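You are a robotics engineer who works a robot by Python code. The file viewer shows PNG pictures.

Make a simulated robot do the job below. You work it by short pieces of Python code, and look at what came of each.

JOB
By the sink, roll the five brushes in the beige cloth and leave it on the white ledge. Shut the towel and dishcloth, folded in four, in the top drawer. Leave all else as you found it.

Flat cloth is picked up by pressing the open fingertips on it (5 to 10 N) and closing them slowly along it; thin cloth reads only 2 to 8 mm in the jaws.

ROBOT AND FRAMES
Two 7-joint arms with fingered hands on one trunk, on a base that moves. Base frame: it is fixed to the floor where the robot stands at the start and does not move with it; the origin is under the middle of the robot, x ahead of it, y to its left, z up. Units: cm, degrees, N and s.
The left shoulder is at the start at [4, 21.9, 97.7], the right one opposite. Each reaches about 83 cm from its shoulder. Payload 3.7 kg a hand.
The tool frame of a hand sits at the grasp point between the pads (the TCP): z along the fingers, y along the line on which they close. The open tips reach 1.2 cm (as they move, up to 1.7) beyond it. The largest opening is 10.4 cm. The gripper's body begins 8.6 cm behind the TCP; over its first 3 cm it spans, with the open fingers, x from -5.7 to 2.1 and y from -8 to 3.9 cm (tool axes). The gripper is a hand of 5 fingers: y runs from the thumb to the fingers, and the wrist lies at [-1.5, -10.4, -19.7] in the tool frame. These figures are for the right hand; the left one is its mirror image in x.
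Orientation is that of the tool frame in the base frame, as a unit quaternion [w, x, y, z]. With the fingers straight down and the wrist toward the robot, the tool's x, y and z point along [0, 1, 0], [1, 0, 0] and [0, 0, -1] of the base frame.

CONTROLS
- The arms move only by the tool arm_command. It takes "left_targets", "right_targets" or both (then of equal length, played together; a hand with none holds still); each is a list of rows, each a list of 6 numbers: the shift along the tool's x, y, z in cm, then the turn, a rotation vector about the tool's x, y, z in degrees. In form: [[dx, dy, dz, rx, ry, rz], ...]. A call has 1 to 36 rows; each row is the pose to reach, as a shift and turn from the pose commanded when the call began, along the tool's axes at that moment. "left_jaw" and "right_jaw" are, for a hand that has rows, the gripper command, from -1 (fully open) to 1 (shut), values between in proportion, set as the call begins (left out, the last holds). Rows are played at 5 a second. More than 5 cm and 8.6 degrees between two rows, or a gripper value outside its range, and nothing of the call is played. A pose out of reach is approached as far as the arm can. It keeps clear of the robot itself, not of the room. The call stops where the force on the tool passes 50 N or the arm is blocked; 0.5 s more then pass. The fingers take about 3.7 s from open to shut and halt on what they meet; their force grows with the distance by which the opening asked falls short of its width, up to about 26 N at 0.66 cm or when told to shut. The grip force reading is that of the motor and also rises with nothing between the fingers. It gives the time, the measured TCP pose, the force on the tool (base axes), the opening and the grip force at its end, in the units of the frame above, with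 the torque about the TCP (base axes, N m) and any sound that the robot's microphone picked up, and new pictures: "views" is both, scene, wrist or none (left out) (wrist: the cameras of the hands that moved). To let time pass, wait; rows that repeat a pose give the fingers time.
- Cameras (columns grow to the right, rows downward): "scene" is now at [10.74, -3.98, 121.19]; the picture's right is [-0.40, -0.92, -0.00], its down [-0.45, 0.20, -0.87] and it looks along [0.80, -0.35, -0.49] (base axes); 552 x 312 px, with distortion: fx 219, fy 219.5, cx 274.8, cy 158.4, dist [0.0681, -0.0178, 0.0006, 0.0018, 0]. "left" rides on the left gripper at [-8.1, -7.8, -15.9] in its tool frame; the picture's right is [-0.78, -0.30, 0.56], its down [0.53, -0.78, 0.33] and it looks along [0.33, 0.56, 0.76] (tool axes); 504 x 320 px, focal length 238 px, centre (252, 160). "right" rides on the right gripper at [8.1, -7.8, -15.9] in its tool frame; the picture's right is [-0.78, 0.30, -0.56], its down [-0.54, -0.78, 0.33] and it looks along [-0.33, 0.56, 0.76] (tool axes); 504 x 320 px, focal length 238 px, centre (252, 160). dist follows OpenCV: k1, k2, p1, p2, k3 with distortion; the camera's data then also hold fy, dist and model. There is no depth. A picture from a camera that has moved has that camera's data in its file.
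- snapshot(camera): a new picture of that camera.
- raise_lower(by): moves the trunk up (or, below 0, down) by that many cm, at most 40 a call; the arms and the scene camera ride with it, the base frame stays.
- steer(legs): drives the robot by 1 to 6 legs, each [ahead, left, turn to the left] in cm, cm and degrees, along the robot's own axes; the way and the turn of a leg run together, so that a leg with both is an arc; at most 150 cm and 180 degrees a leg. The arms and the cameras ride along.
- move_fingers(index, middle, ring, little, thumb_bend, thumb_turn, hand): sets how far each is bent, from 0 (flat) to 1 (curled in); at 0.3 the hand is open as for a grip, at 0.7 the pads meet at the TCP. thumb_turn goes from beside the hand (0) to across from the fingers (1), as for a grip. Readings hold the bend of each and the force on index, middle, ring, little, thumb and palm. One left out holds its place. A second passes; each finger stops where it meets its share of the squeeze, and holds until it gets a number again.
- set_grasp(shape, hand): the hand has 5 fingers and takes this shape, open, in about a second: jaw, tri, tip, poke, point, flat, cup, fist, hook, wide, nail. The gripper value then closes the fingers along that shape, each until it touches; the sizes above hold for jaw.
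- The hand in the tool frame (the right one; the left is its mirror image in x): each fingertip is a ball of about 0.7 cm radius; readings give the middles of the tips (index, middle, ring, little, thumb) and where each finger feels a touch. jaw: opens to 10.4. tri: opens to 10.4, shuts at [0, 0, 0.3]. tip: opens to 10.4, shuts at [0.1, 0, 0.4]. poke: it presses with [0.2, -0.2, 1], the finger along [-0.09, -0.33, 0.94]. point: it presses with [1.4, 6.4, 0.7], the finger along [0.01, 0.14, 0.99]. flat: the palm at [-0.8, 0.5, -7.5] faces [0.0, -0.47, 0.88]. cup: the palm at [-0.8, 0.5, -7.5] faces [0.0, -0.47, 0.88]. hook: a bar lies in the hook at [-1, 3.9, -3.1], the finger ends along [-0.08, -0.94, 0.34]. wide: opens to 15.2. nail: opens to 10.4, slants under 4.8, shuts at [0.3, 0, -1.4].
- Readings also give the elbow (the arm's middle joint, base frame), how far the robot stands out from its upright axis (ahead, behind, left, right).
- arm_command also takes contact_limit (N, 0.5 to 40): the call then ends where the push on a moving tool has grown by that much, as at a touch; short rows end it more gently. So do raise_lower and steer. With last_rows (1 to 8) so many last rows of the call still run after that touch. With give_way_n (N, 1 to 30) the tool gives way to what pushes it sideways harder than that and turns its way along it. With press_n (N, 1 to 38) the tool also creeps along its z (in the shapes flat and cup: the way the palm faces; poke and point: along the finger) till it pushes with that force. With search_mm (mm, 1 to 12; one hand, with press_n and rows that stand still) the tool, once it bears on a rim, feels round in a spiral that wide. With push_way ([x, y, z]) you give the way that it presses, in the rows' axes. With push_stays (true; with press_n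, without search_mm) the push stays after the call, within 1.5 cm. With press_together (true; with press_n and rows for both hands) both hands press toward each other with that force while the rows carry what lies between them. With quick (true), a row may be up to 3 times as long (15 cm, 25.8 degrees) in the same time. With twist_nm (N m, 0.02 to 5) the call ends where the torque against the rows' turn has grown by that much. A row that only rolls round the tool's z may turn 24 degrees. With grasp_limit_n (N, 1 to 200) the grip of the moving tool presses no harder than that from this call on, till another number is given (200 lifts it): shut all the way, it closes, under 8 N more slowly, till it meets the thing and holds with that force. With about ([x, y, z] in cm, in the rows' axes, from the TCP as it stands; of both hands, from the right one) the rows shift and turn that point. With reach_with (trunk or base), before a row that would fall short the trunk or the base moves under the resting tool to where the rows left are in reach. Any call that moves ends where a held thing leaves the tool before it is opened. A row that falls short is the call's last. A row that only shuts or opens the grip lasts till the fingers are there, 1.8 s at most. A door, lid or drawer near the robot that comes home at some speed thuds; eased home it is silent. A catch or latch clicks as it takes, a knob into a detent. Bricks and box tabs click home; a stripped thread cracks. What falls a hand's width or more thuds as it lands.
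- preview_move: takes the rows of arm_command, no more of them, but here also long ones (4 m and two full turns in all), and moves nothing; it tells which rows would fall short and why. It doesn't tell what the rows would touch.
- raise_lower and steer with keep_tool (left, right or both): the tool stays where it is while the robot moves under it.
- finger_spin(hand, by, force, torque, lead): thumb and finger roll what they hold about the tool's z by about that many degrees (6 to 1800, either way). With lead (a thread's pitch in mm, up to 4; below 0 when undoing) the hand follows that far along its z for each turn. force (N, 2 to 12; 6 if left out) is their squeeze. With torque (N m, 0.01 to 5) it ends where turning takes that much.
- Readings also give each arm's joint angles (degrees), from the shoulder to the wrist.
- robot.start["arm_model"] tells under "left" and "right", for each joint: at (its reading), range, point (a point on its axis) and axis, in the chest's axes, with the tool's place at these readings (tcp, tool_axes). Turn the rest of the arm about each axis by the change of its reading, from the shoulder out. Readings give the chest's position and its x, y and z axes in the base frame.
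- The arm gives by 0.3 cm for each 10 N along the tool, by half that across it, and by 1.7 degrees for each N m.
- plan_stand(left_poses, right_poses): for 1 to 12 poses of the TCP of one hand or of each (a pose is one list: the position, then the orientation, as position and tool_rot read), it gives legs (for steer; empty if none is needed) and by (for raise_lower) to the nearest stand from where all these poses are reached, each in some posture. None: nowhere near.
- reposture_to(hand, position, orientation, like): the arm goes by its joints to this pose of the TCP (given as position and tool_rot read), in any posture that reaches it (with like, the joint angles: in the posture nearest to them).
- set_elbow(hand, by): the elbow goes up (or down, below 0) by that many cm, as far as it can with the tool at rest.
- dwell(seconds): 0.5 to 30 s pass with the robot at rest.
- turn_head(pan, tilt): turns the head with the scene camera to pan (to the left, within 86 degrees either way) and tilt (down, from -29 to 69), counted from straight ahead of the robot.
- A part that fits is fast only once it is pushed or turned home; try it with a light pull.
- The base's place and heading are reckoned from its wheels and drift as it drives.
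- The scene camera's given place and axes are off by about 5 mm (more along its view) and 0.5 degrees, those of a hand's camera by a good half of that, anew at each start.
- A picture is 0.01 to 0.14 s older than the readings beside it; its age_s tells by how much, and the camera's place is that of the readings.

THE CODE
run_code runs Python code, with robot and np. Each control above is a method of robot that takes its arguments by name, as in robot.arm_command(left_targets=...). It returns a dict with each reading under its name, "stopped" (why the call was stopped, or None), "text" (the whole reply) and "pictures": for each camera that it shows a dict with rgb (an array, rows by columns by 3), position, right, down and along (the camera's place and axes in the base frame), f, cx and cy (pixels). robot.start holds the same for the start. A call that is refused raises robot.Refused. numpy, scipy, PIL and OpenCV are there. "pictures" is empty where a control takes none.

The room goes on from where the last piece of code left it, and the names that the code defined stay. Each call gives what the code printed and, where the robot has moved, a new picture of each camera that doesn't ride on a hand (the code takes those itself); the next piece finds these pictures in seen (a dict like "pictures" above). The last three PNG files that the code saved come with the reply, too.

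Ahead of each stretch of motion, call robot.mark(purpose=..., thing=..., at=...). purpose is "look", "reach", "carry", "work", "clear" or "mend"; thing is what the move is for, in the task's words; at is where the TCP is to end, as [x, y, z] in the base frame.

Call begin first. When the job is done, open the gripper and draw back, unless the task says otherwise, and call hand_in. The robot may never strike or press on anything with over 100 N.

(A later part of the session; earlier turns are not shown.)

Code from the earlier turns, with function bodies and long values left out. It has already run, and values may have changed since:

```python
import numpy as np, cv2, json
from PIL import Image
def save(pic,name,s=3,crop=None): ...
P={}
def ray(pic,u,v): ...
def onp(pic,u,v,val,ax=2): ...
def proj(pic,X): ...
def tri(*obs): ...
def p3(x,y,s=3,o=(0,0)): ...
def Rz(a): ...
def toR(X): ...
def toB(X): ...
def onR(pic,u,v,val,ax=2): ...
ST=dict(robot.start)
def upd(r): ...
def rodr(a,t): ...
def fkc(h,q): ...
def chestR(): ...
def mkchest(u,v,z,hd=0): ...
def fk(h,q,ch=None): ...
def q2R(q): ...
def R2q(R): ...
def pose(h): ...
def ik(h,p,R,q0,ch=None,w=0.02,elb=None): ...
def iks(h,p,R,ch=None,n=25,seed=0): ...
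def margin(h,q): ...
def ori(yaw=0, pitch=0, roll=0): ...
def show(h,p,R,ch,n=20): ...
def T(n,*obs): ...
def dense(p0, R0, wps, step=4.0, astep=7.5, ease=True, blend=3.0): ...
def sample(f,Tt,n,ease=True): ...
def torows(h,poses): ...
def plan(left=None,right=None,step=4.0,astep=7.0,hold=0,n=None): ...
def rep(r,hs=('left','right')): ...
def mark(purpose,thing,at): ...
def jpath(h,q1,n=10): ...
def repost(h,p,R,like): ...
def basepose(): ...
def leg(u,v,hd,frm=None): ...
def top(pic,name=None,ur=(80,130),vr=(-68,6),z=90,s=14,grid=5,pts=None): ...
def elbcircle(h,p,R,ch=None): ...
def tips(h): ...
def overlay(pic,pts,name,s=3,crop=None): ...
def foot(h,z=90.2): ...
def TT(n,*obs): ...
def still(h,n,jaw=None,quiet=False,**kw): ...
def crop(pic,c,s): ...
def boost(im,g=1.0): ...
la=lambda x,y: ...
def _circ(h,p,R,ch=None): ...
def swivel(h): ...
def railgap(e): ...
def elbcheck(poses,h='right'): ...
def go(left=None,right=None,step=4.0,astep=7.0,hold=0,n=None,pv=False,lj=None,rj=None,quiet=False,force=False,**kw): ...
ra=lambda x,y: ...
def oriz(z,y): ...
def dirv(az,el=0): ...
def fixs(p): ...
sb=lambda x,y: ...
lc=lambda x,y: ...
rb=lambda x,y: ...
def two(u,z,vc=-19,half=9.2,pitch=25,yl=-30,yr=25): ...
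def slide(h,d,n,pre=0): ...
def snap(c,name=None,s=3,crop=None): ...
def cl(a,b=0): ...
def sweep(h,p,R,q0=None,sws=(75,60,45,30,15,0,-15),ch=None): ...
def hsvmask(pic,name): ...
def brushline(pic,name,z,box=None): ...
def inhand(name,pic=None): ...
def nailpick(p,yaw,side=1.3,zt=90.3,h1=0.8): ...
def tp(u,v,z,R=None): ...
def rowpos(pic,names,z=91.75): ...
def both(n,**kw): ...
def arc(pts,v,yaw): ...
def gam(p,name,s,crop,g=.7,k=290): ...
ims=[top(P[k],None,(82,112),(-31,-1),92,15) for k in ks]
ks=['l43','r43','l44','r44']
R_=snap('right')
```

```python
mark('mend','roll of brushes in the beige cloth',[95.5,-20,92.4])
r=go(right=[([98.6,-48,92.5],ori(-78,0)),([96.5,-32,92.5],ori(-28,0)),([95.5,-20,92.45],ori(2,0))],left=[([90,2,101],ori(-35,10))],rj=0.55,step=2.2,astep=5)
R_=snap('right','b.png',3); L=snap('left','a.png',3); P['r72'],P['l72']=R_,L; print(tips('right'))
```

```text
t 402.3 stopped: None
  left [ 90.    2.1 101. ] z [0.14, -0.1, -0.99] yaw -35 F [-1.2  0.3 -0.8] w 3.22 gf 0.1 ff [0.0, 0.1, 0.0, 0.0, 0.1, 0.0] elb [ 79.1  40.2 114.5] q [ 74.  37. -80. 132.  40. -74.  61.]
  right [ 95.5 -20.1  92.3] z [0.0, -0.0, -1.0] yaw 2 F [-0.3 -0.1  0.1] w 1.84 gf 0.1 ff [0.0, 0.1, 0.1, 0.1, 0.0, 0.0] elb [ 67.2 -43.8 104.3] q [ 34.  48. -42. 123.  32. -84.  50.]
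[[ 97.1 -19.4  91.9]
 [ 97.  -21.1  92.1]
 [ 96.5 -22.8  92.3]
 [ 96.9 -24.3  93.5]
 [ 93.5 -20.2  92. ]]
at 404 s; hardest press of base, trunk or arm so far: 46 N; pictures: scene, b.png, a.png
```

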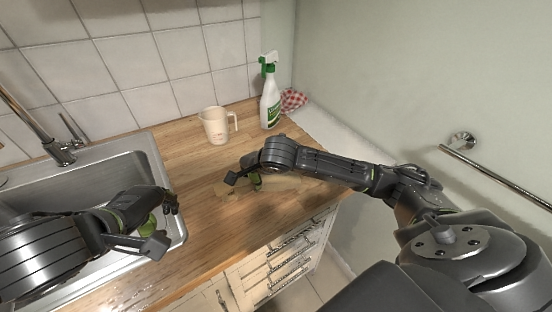

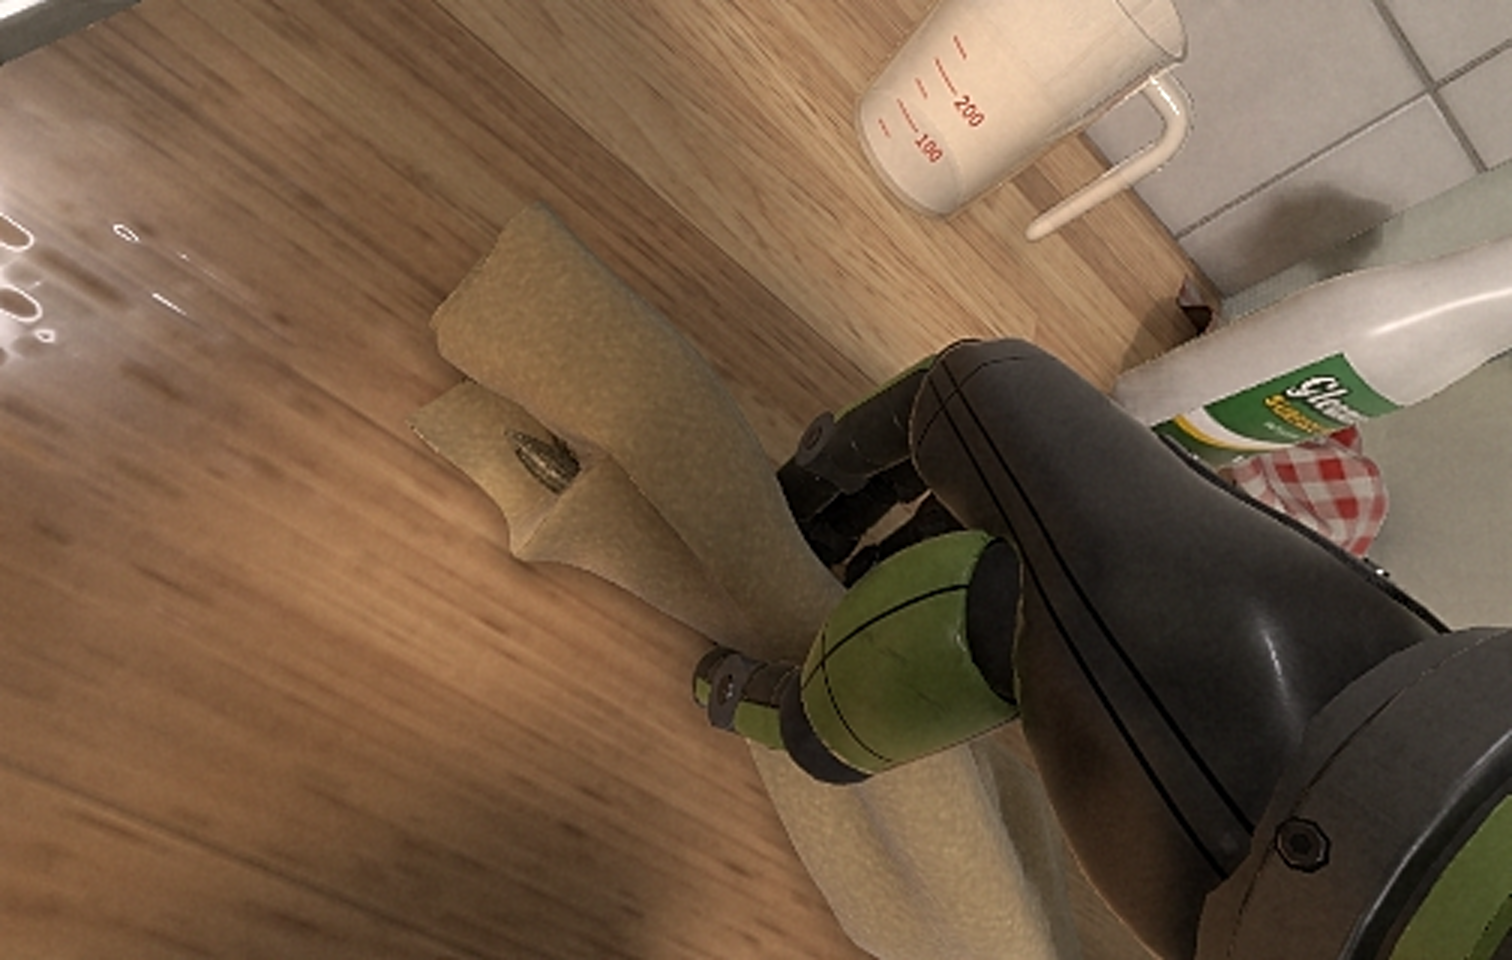

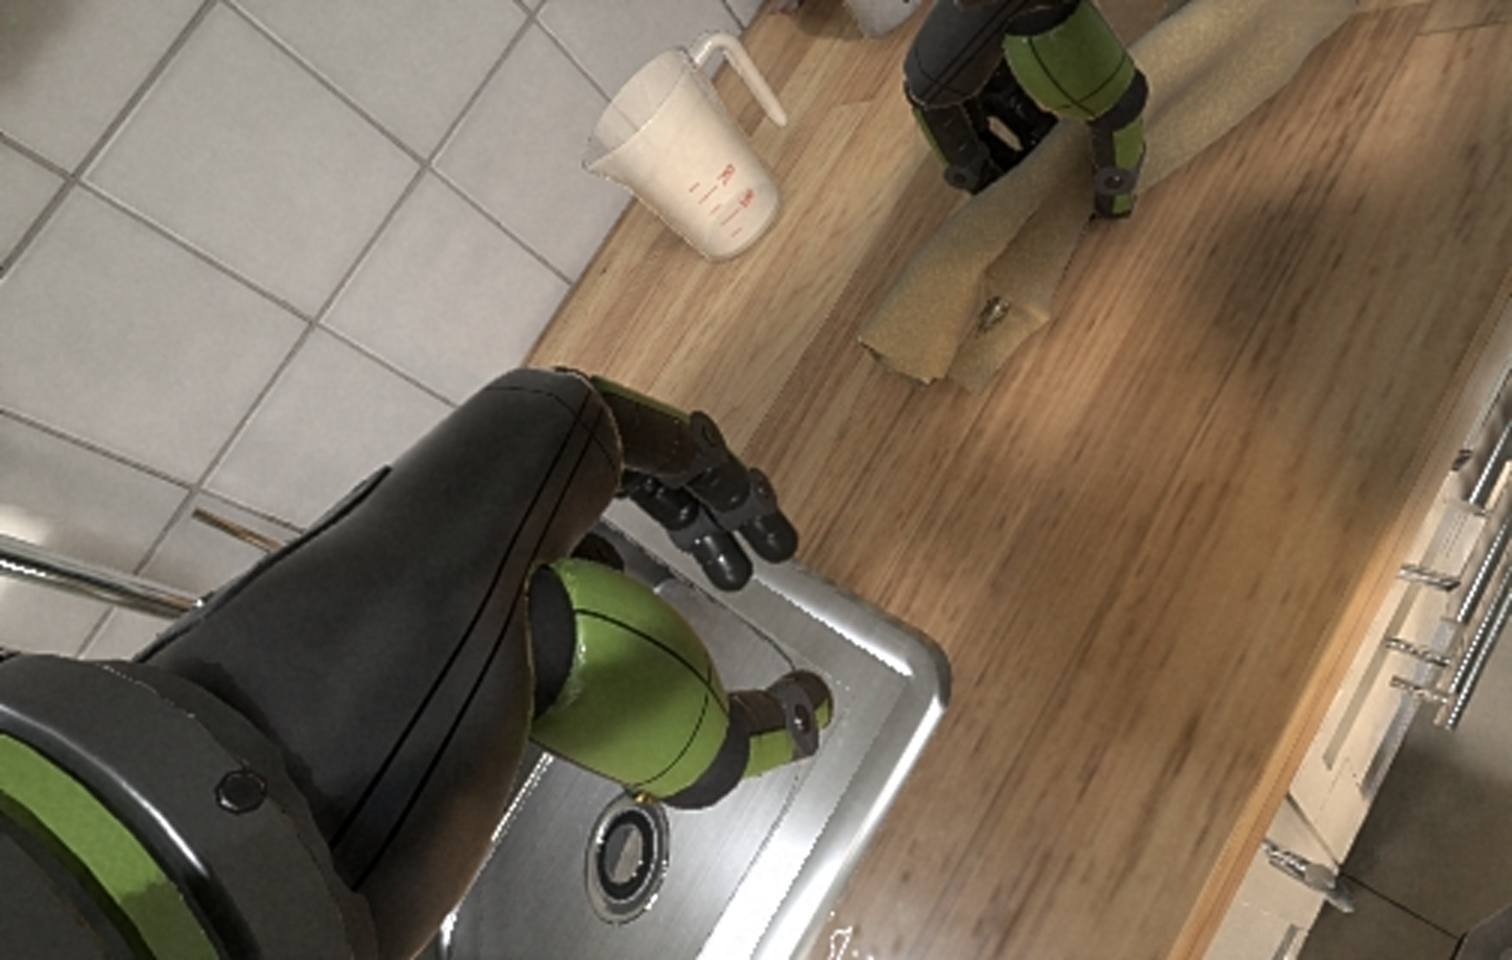

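```python
R_=snap('right'); L=snap('left'); S=snap('scene'); P['r72'],P['l72'],P['s72']=R_,L,S
TT('tip',(R_,*p3(512,430,3)),(L,*p3(980,333,3)))
TT('hole',(R_,*p3(568,480,3)),(L,*p3(998,300,3)))
TT('corner',(R_,*p3(410,422,3)),(L,*p3(982,394,3)))
TT('lip1',(R_,*p3(513,555,3)),(L,*p3(1050,320,3)))
TT('top',(R_,*p3(538,202,3)),(L,*p3(860,342,3)))
a=top(R_,None,(85,106),(-36,-5),92,26); b=top(L,None,(85,106),(-36,-5),92,26);c=top(S,None,(85,106),(-36,-5),92,26)
Image.fromarray(np.vstack([np.hstack([a,b]),np.hstack([c,c*0])])).save('a.png')
gam(L,'b.png',11,(270,40,390,140),.8,280)
```

```text
tip [ 95.8 -12.6  92.4] [0.06, 0.06]
hole [ 95.5 -14.2  92.5] [0.09, 0.09]
corner [ 95.3 -10.5  90.7] [0.06, 0.06]
lip1 [ 93.6 -14.2  91.4] [0.02, 0.02]
top [100.  -10.   94.5] [0.2, 0.2]
at 408 s; hardest press of base, trunk or arm so far: 46 N; pictures: a.png, b.png
```

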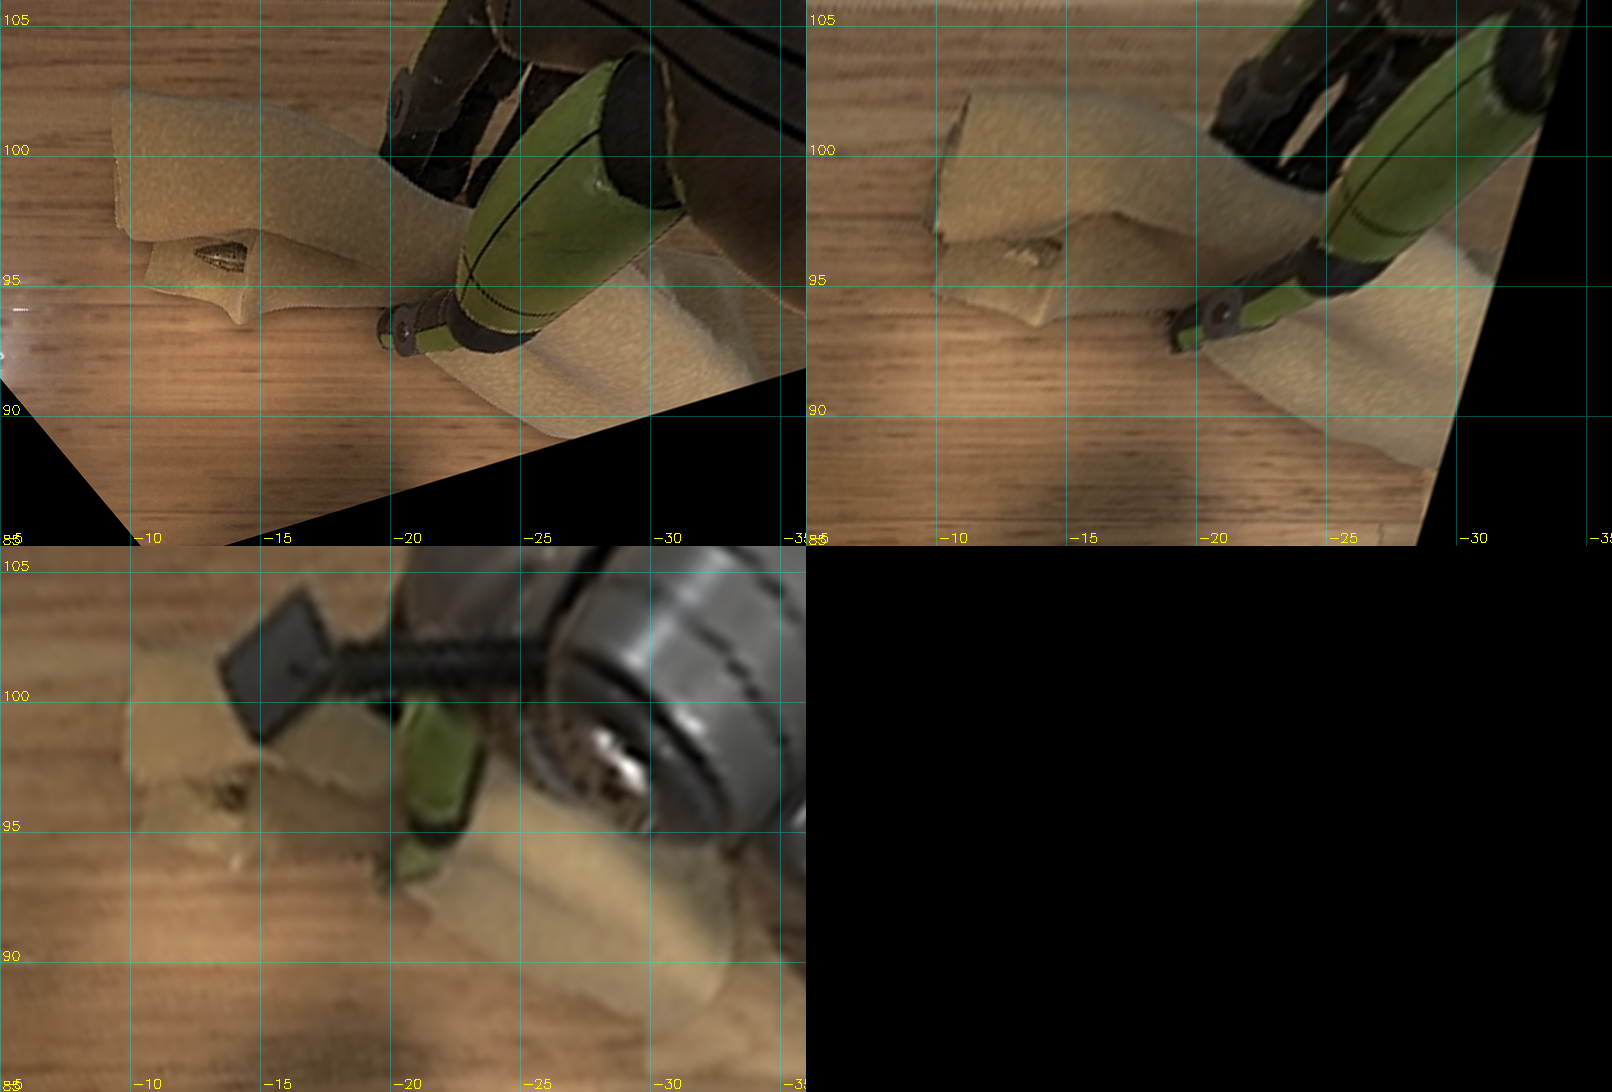

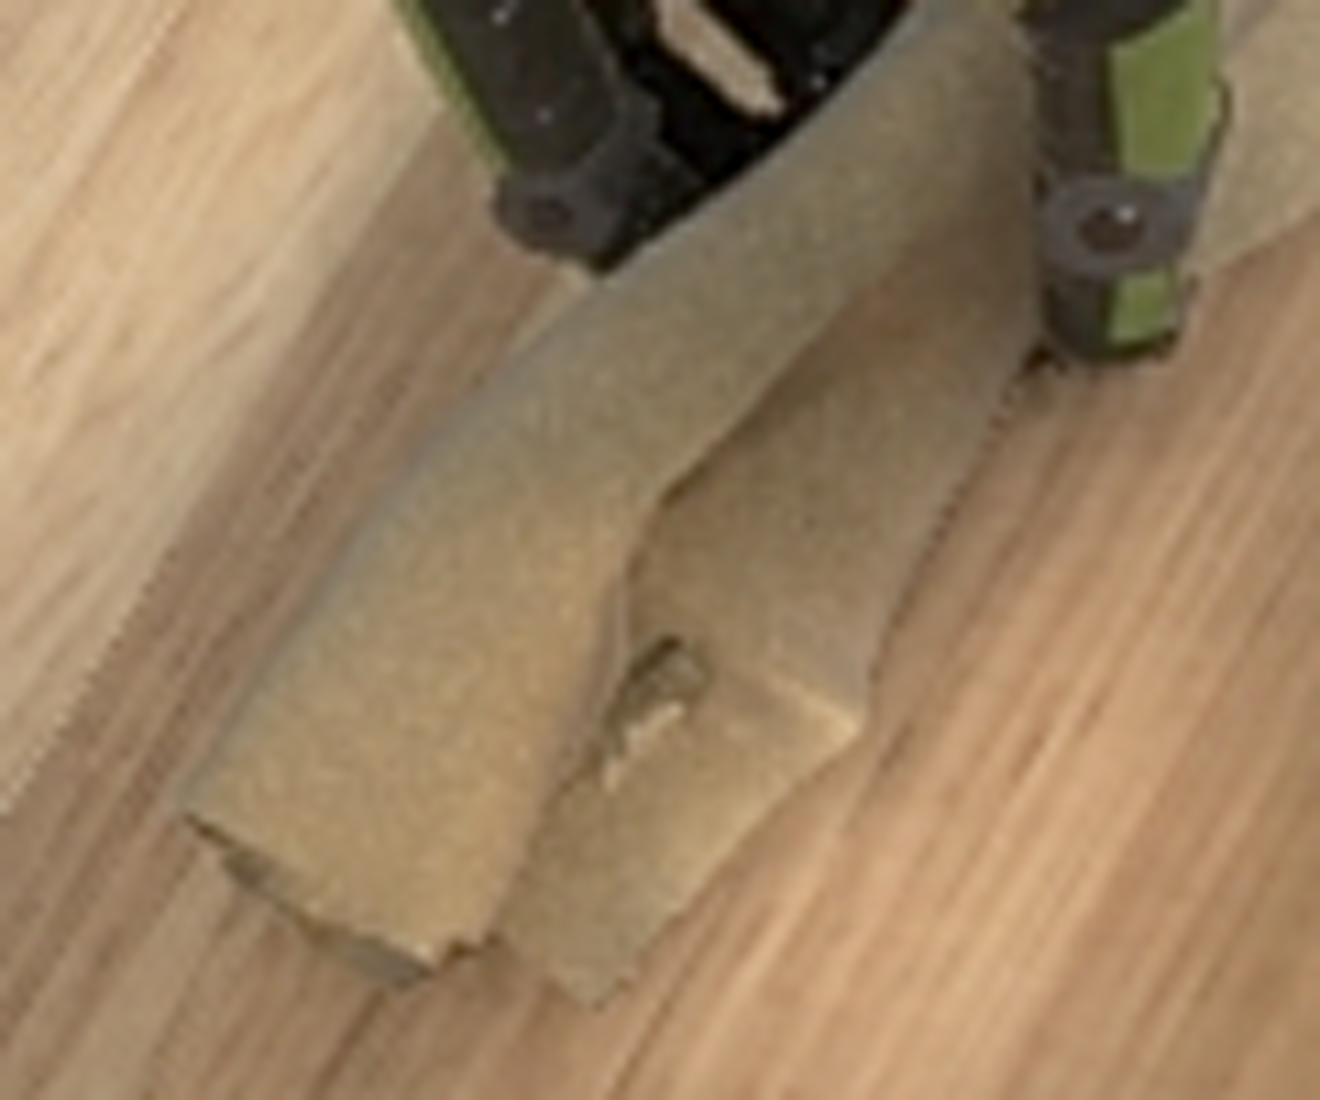

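```python
r=go(right=[([96,-19.5,92.4],ori(19,0))],astep=5,quiet=True)
r=go(right=[([96,-19.5,93],ori(19,0))],rj=0.0,n=5,quiet=True)
mark('mend','outer flap of the beige cloth',[91,-27,92.4])
r=go(right=[([96,-20,98],ori(19,0)),([91,-27,98],ori(20,5))],left=[([91,-5,98.5],ori(-32,8))],step=3,lj=0.2,rj=0.17)
R_=snap('right'); L=snap('left'); S=snap('scene'); P['r73'],P['l73'],P['s73']=R_,L,S
a=top(R_,None,(85,106),(-36,-5),92,26); b=top(L,None,(85,106),(-36,-5),92,26);c=top(S,None,(85,106),(-36,-5),92,26)
Image.fromarray(np.vstack([np.hstack([a,b]),np.hstack([c,c*0])])).save('a.png'); save(R_,'b.png',3); save(L,'c.png',3)
```

```text
t 418.1 stopped: None
  left [91.  -5.  98.5] z [0.12, -0.08, -0.99] yaw -32 F [-1.3  0.3  0.1] w 4.16 gf 0.1 ff [0.1, 0.1, 0.0, 0.1, 0.1, 0.0] elb [ 82.2  32.4 112.2] q [ 71.  21. -82. 121.  34. -80.  66.]
  right [ 91.  -27.1  98. ] z [0.08, 0.03, -1.0] yaw 20 F [-0.1 -0.1  0.3] w 4.28 gf 0.1 ff [0.0, 0.0, 0.0, 0.0, 0.0, 0.0] elb [ 57.9 -51.9 115.9] q [ 23.  79. -28. 131.  59. -55.  31.]
at 418 s; hardest press of base, trunk or arm so far: 46 N; pictures: scene, a.png, b.png, c.png
```

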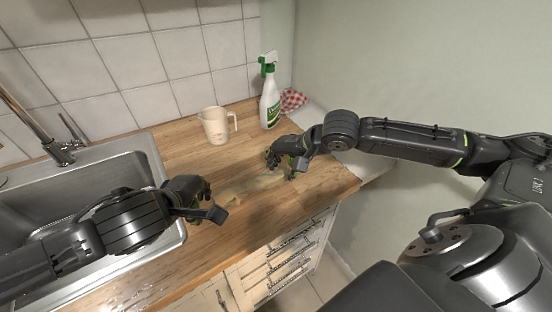

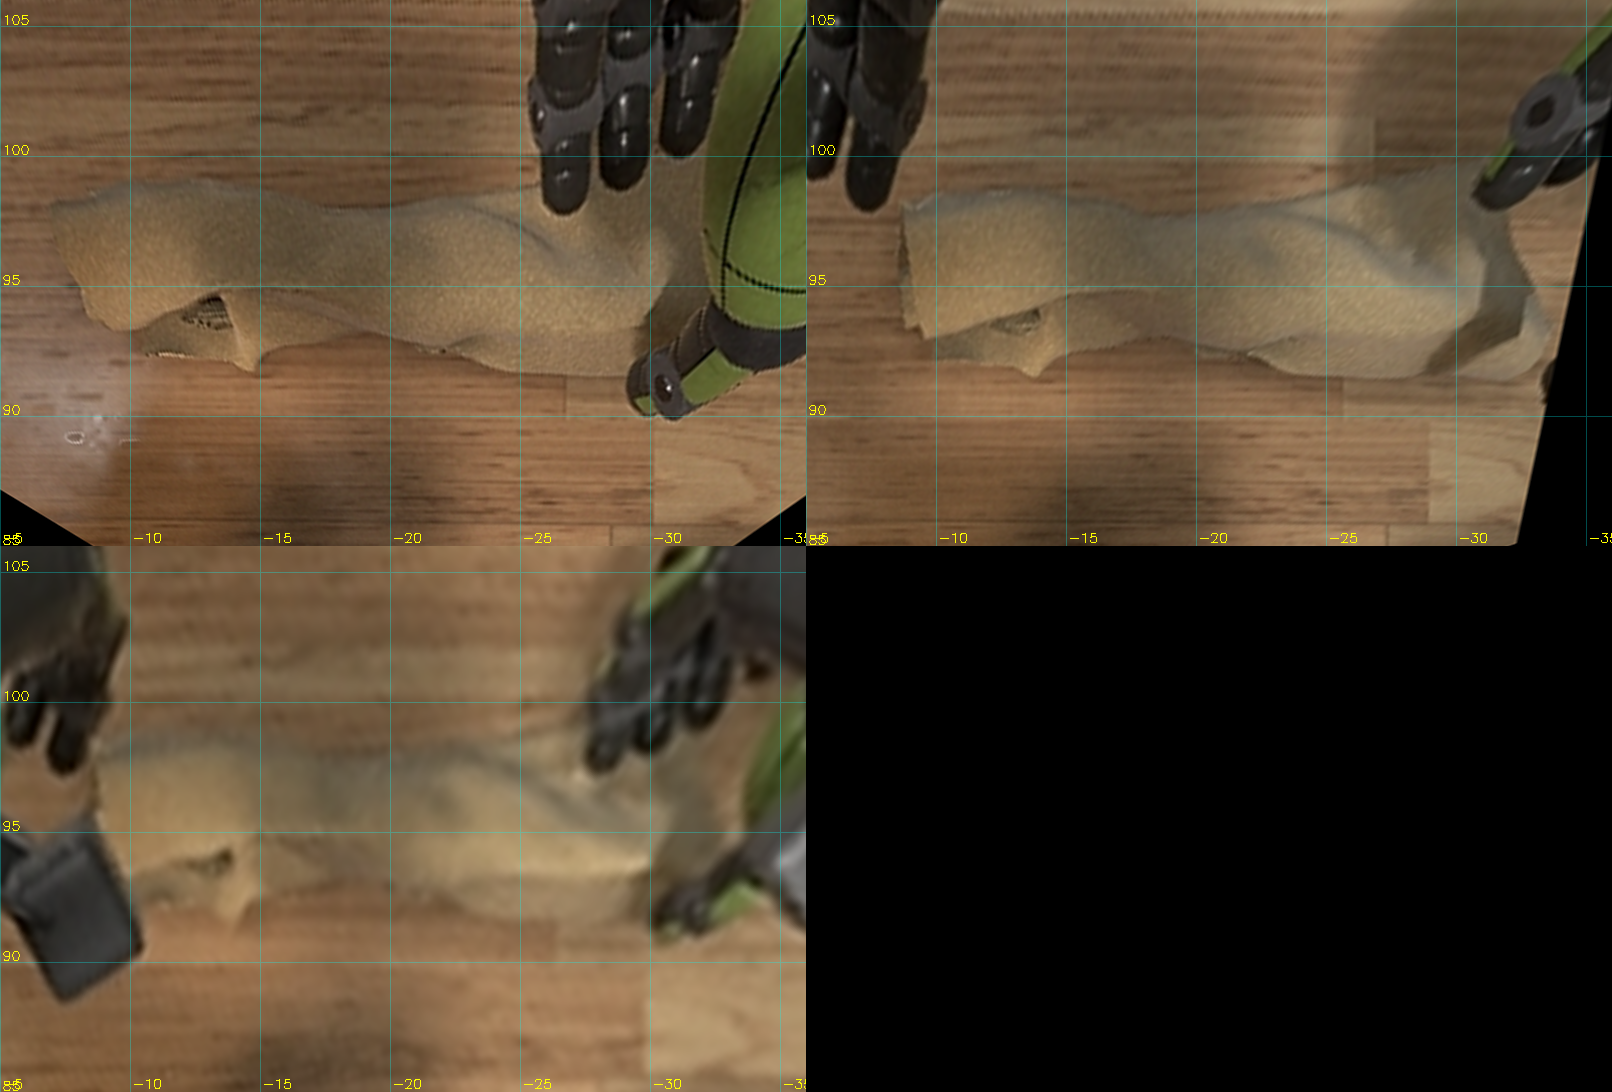

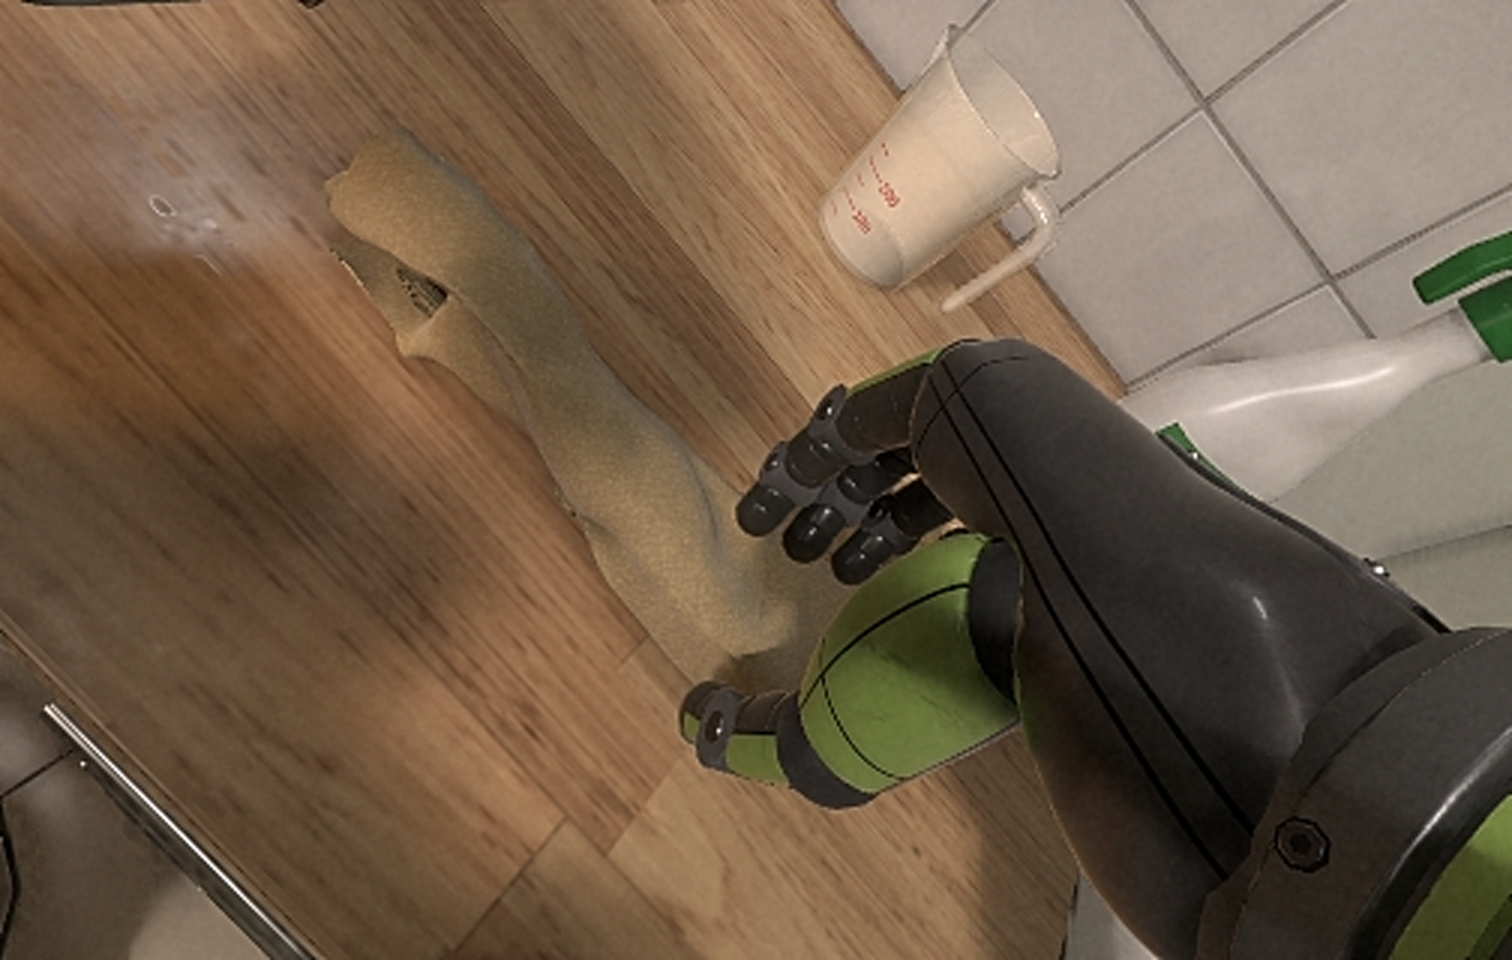

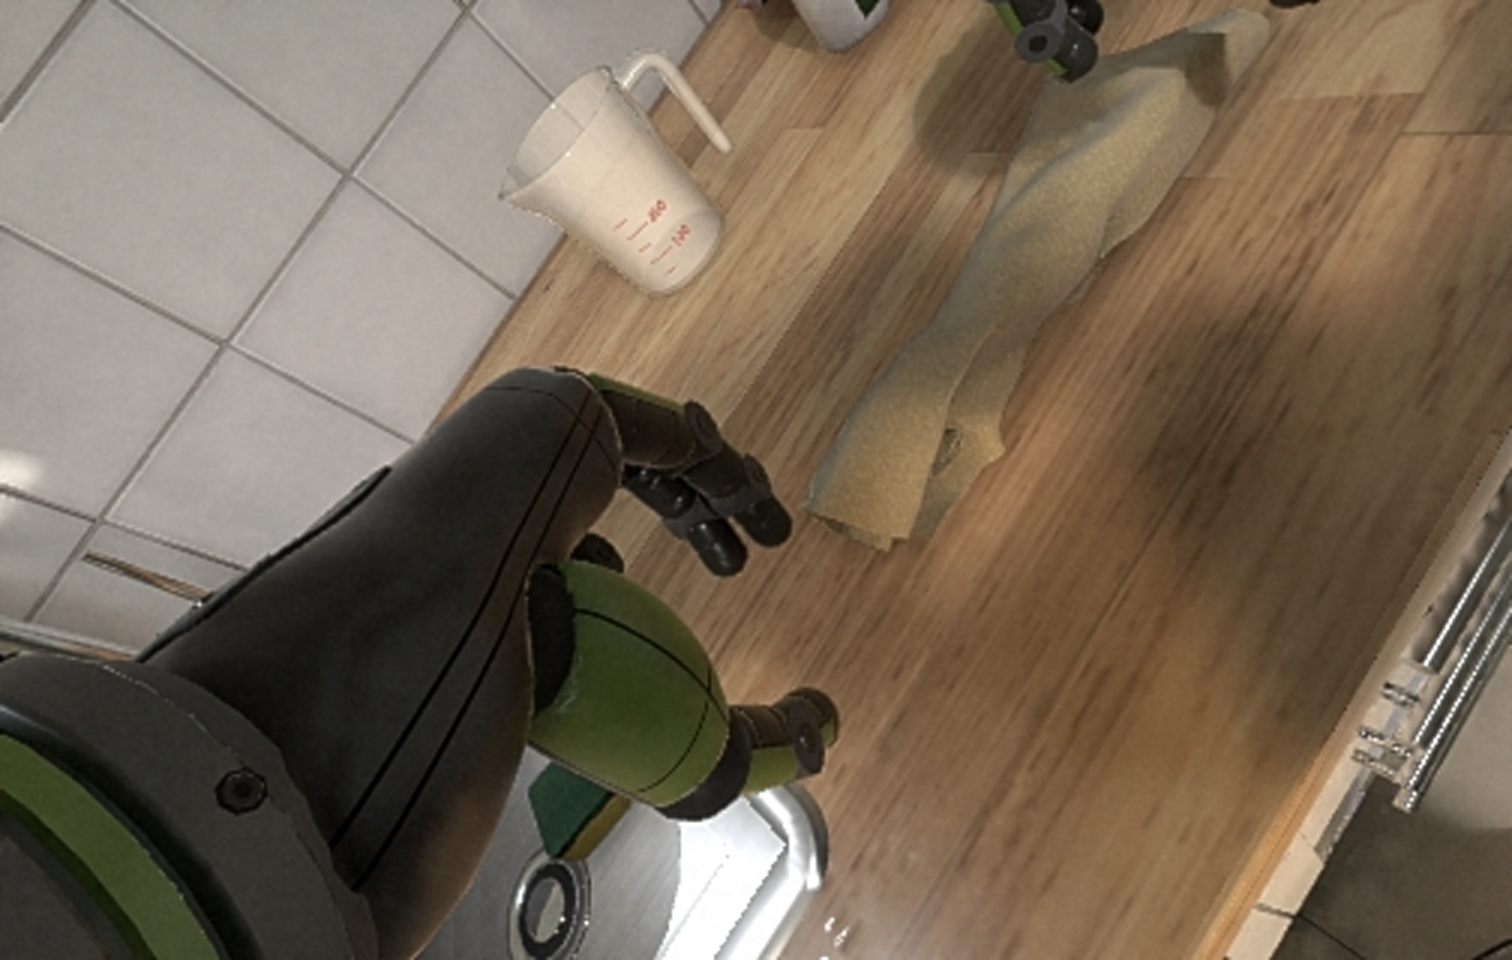

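```python
TT('pleat tip',(R_,*p3(403,353,3)),(L,*p3(1004,452,3)))
TT('corner',(R_,*p3(333,246,3)),(L,*p3(925,540,3)))
TT('btip',(R_,*p3(397,267,3)),(L,*p3(935,470,3)))
TT('hole',(R_,*p3(437,303,3)),(L,*p3(954,432,3)))
TT('bulge',(R_,*p3(328,200,3)),(L,*p3(905,540,3)))
for y in (-110,-100,-90):
    print(y); sweep('left',[92.1,-14.2,92.2],ori(y,0),sws=(75,60,45),ch=mkchest(49.8,5.7,121.6))
gam(R_,'a.png',9,(90,30,230,170),.8,280); gam(L,'b.png',9,(260,90,380,200),.8,280); gam(S,'c.png',12,(200,150,320,220),.8,280)
```

```text
pleat tip [ 92.4 -14.2  90.8] [0.1, 0.1]
corner [93.1 -9.9 91. ] [0.06, 0.06]
btip [ 93.4 -12.2  92.4] [0.12, 0.12]
hole [ 93.7 -13.8  92.4] [0.13, 0.13]
bulge [92.9 -9.5 92.5] [0.22, 0.22]
-110
  sw 75 [ 74.  -8. -84.  58. 100. -63. -51.] elb [ 83.7  21.2 113.1] gap 73.7 err 0.0
  sw 60 [ 67. -10. -72.  58.  86. -71. -50.] elb [ 82.4  20.5 109.9] gap 72.7 err 0.0
  sw 45 [ 60. -13. -60.  58.  74. -78. -52.] elb [ 80.8  19.1 107.2] gap 71.1 err 0.0
-100
  sw 75 [ 73.  -5. -84.  66.  92. -58. -36.] elb [ 83.8  22.8 112.7] gap 75.3 err 0.0
  sw 60 [ 65.  -7. -72.  66.  80. -67. -36.] elb [ 82.4  22.  109.1] gap 74.2 err 0.0
  sw 45 [ 58. -10. -60.  66.  68. -75. -39.] elb [ 80.5  20.5 106. ] gap 72.5 err 0.0
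-90
  sw 75 [ 72.  -3. -85.  72.  83. -55. -19.] elb [ 83.9  23.9 112.3] gap 76.4 err 0.0
  sw 60 [ 64.  -5. -73.  72.  72. -64. -22.] elb [ 82.3  23.1 108.4] gap 75.3 err 0.0
  sw 45 [ 56.  -8. -61.  72.  62. -72. -26.] elb [ 80.2  21.5 105.1] gap 73.5 err 0.0
at 418 s; hardest press of base, trunk or arm so far: 46 N; pictures: a.png, b.png, c.png
```

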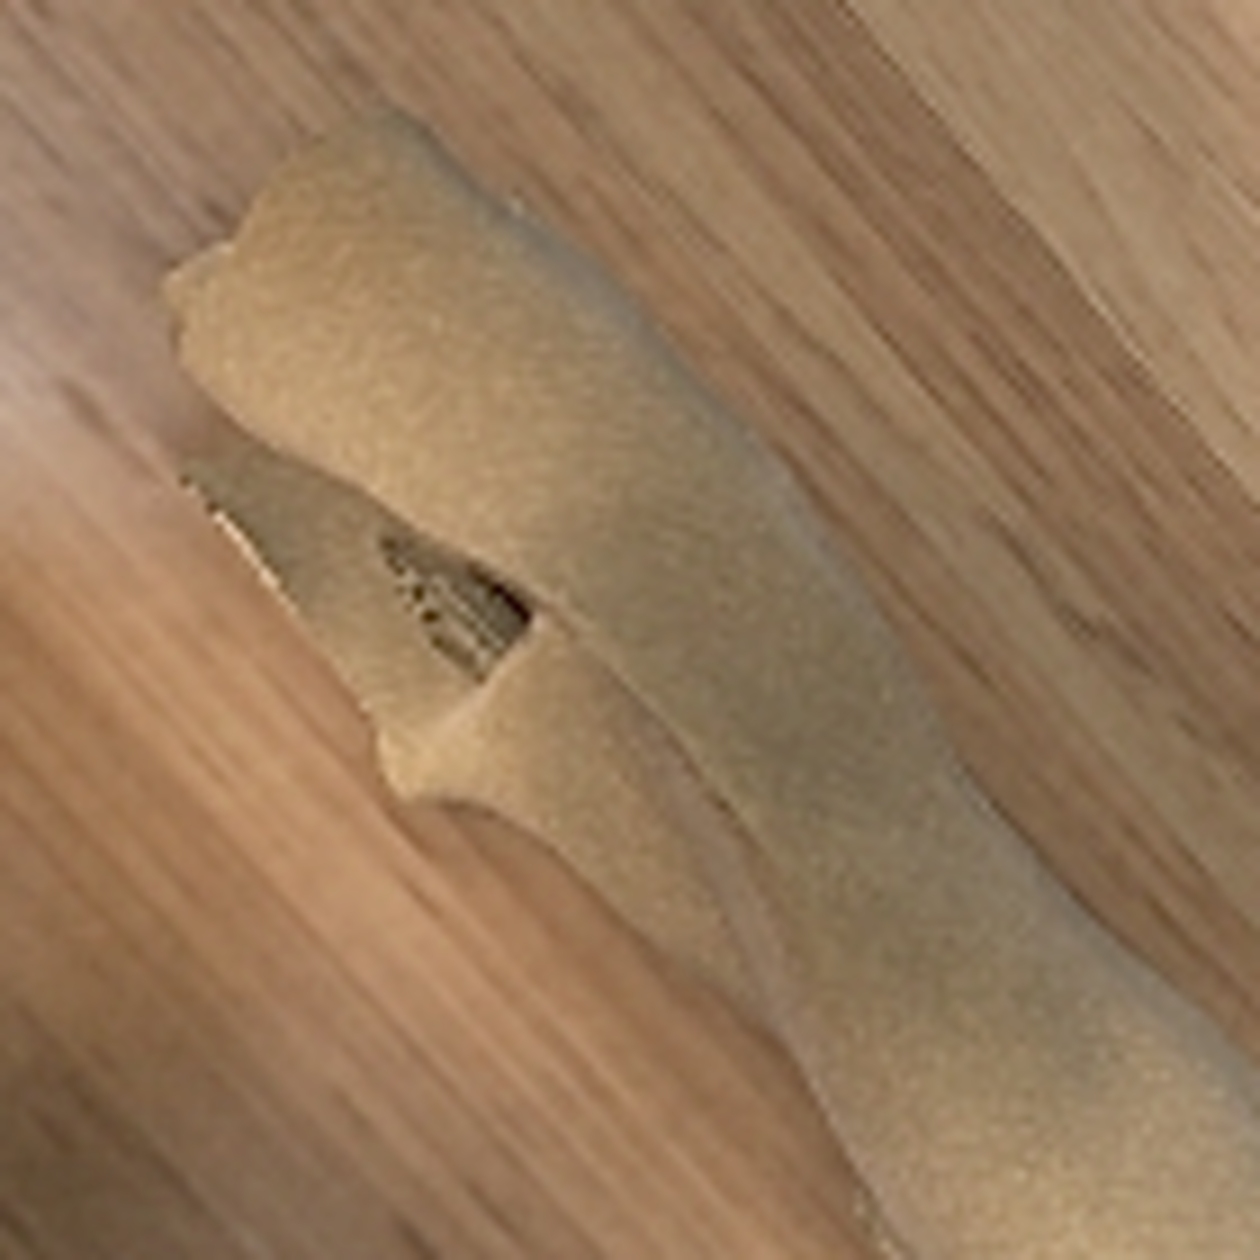

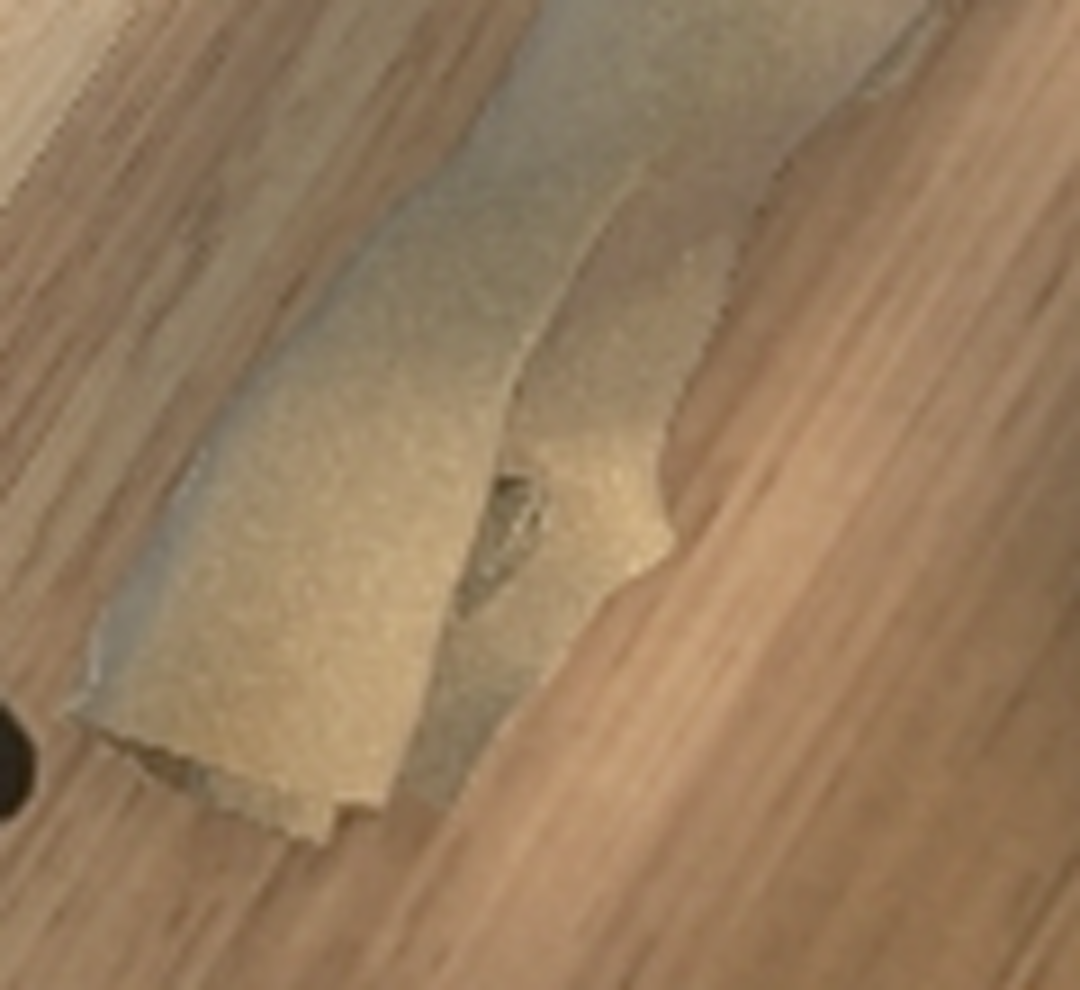

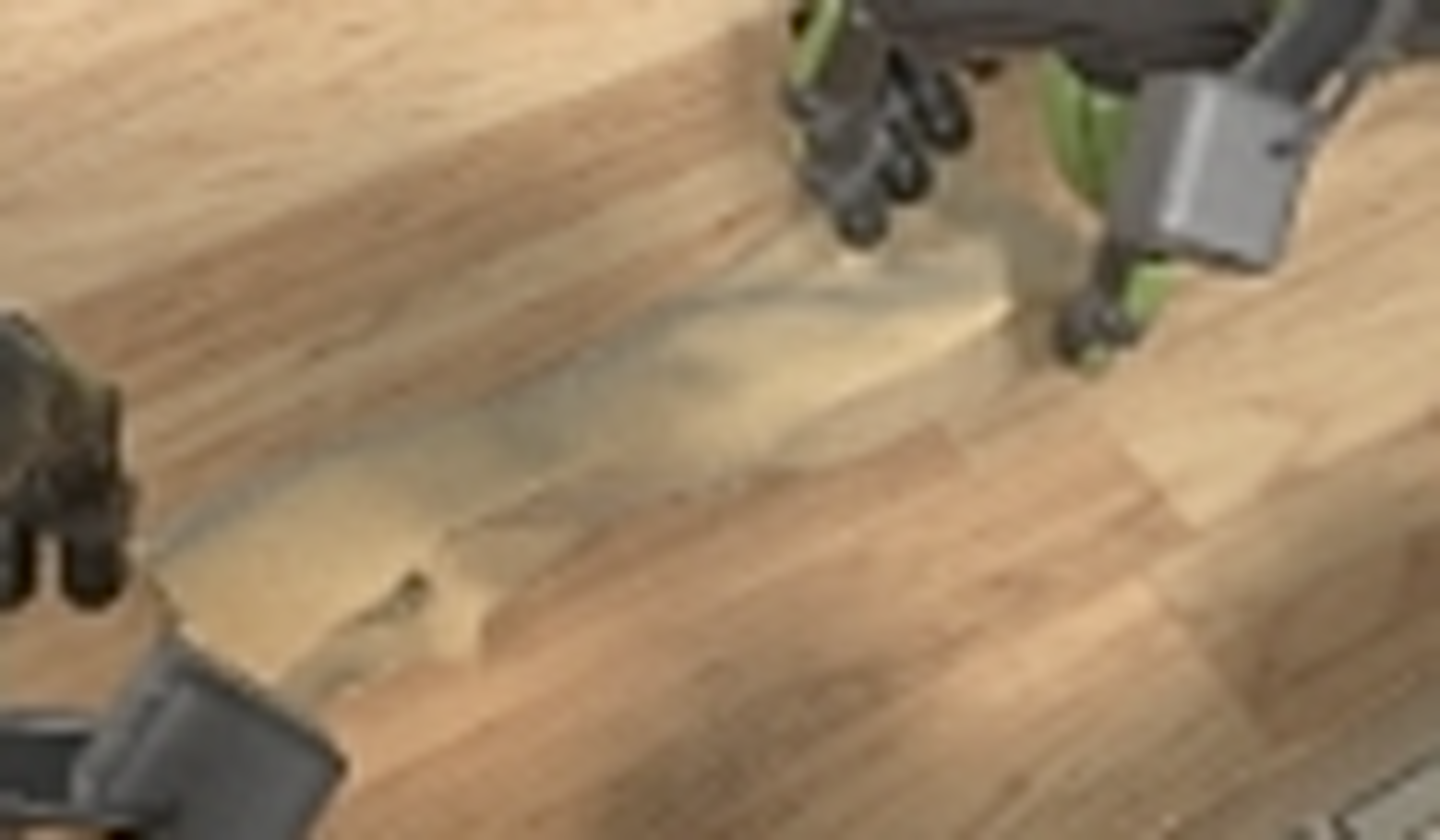

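```python
mark('mend','outer flap of the beige cloth',[94.6,-32.2,92.5])
r=upd(robot.steer(legs=[leg(49.4,6.0,0)],keep_tool='both')); rep(r); print(basepose())
upd(robot.set_grasp(shape='tri',hand='right'))
r=go(right=[([93.5,-35,98],ori(5,0))],left=[([89,-9,99.5],ori(-50,10))],step=3,rj=0.17,n=7)
R_=snap('right'); L=snap('left'); S=snap('scene'); P['r74'],P['l74'],P['s74']=R_,L,S
a=top(R_,None,(85,106),(-38,-7),92,26); b=top(L,None,(85,106),(-38,-7),92,26);c=top(S,None,(85,106),(-38,-7),92,26)
Image.fromarray(np.vstack([np.hstack([a,b]),np.hstack([c,c*0])])).save('a.png'); save(R_,'b.png',3); save(L,'c.png',3)
```

```text
t 419.9 stopped: None
  left [90.9 -5.3 98.5] z [0.12, -0.08, -0.99] yaw -32 F [-0.7  0.7 -0.7] w 4.16 gf 0.2 ff [0.0, 0.0, 0.0, 0.0, 0.0, 0.0] elb [ 83.5  32.2 112.3] q [ 72.  12. -83. 114.  34. -81.  68.]
  right [ 91.  -27.4  97.9] z [0.08, 0.04, -1.0] yaw 20 F [-0.1  0.3  0.4] w 4.28 gf 0.0 ff [0.1, 0.0, 0.1, 0.0, 0.0, 0.0] elb [ 55.4 -47.9 121.7] q [ 18.  91. -29. 125.  69. -41.  24.]
(np.float64(49.09025401097171), np.float64(5.78195997376978), np.float64(-0.10000000000000142))
t 423.7 stopped: None
  left [89.  -9.1 99.5] z [0.11, -0.13, -0.98] yaw -50 F [-1.1  0.3 -0.4] w 4.16 gf 0.0 ff [0.0, 0.1, 0.1, 0.0, 0.0, 0.0] elb [ 83.8  31.5 113. ] q [ 74.  11. -83. 112.  40. -69.  53.]
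  right [ 93.5 -34.9  98. ] z [-0.0, 0.01, -1.0] yaw 5 F [ 0.2 -0.1 -0.1] w 4.3 gf 0.1 ff [0.0, 0.0, 0.1, 0.2, 0.1, 0.1] elb [ 55.9 -47.9 120.4] q [ 20.  88. -26. 114.  71. -51.  26.]
at 424 s; hardest press of base, trunk or arm so far: 46 N; pictures: scene, a.png, b.png, c.png
```

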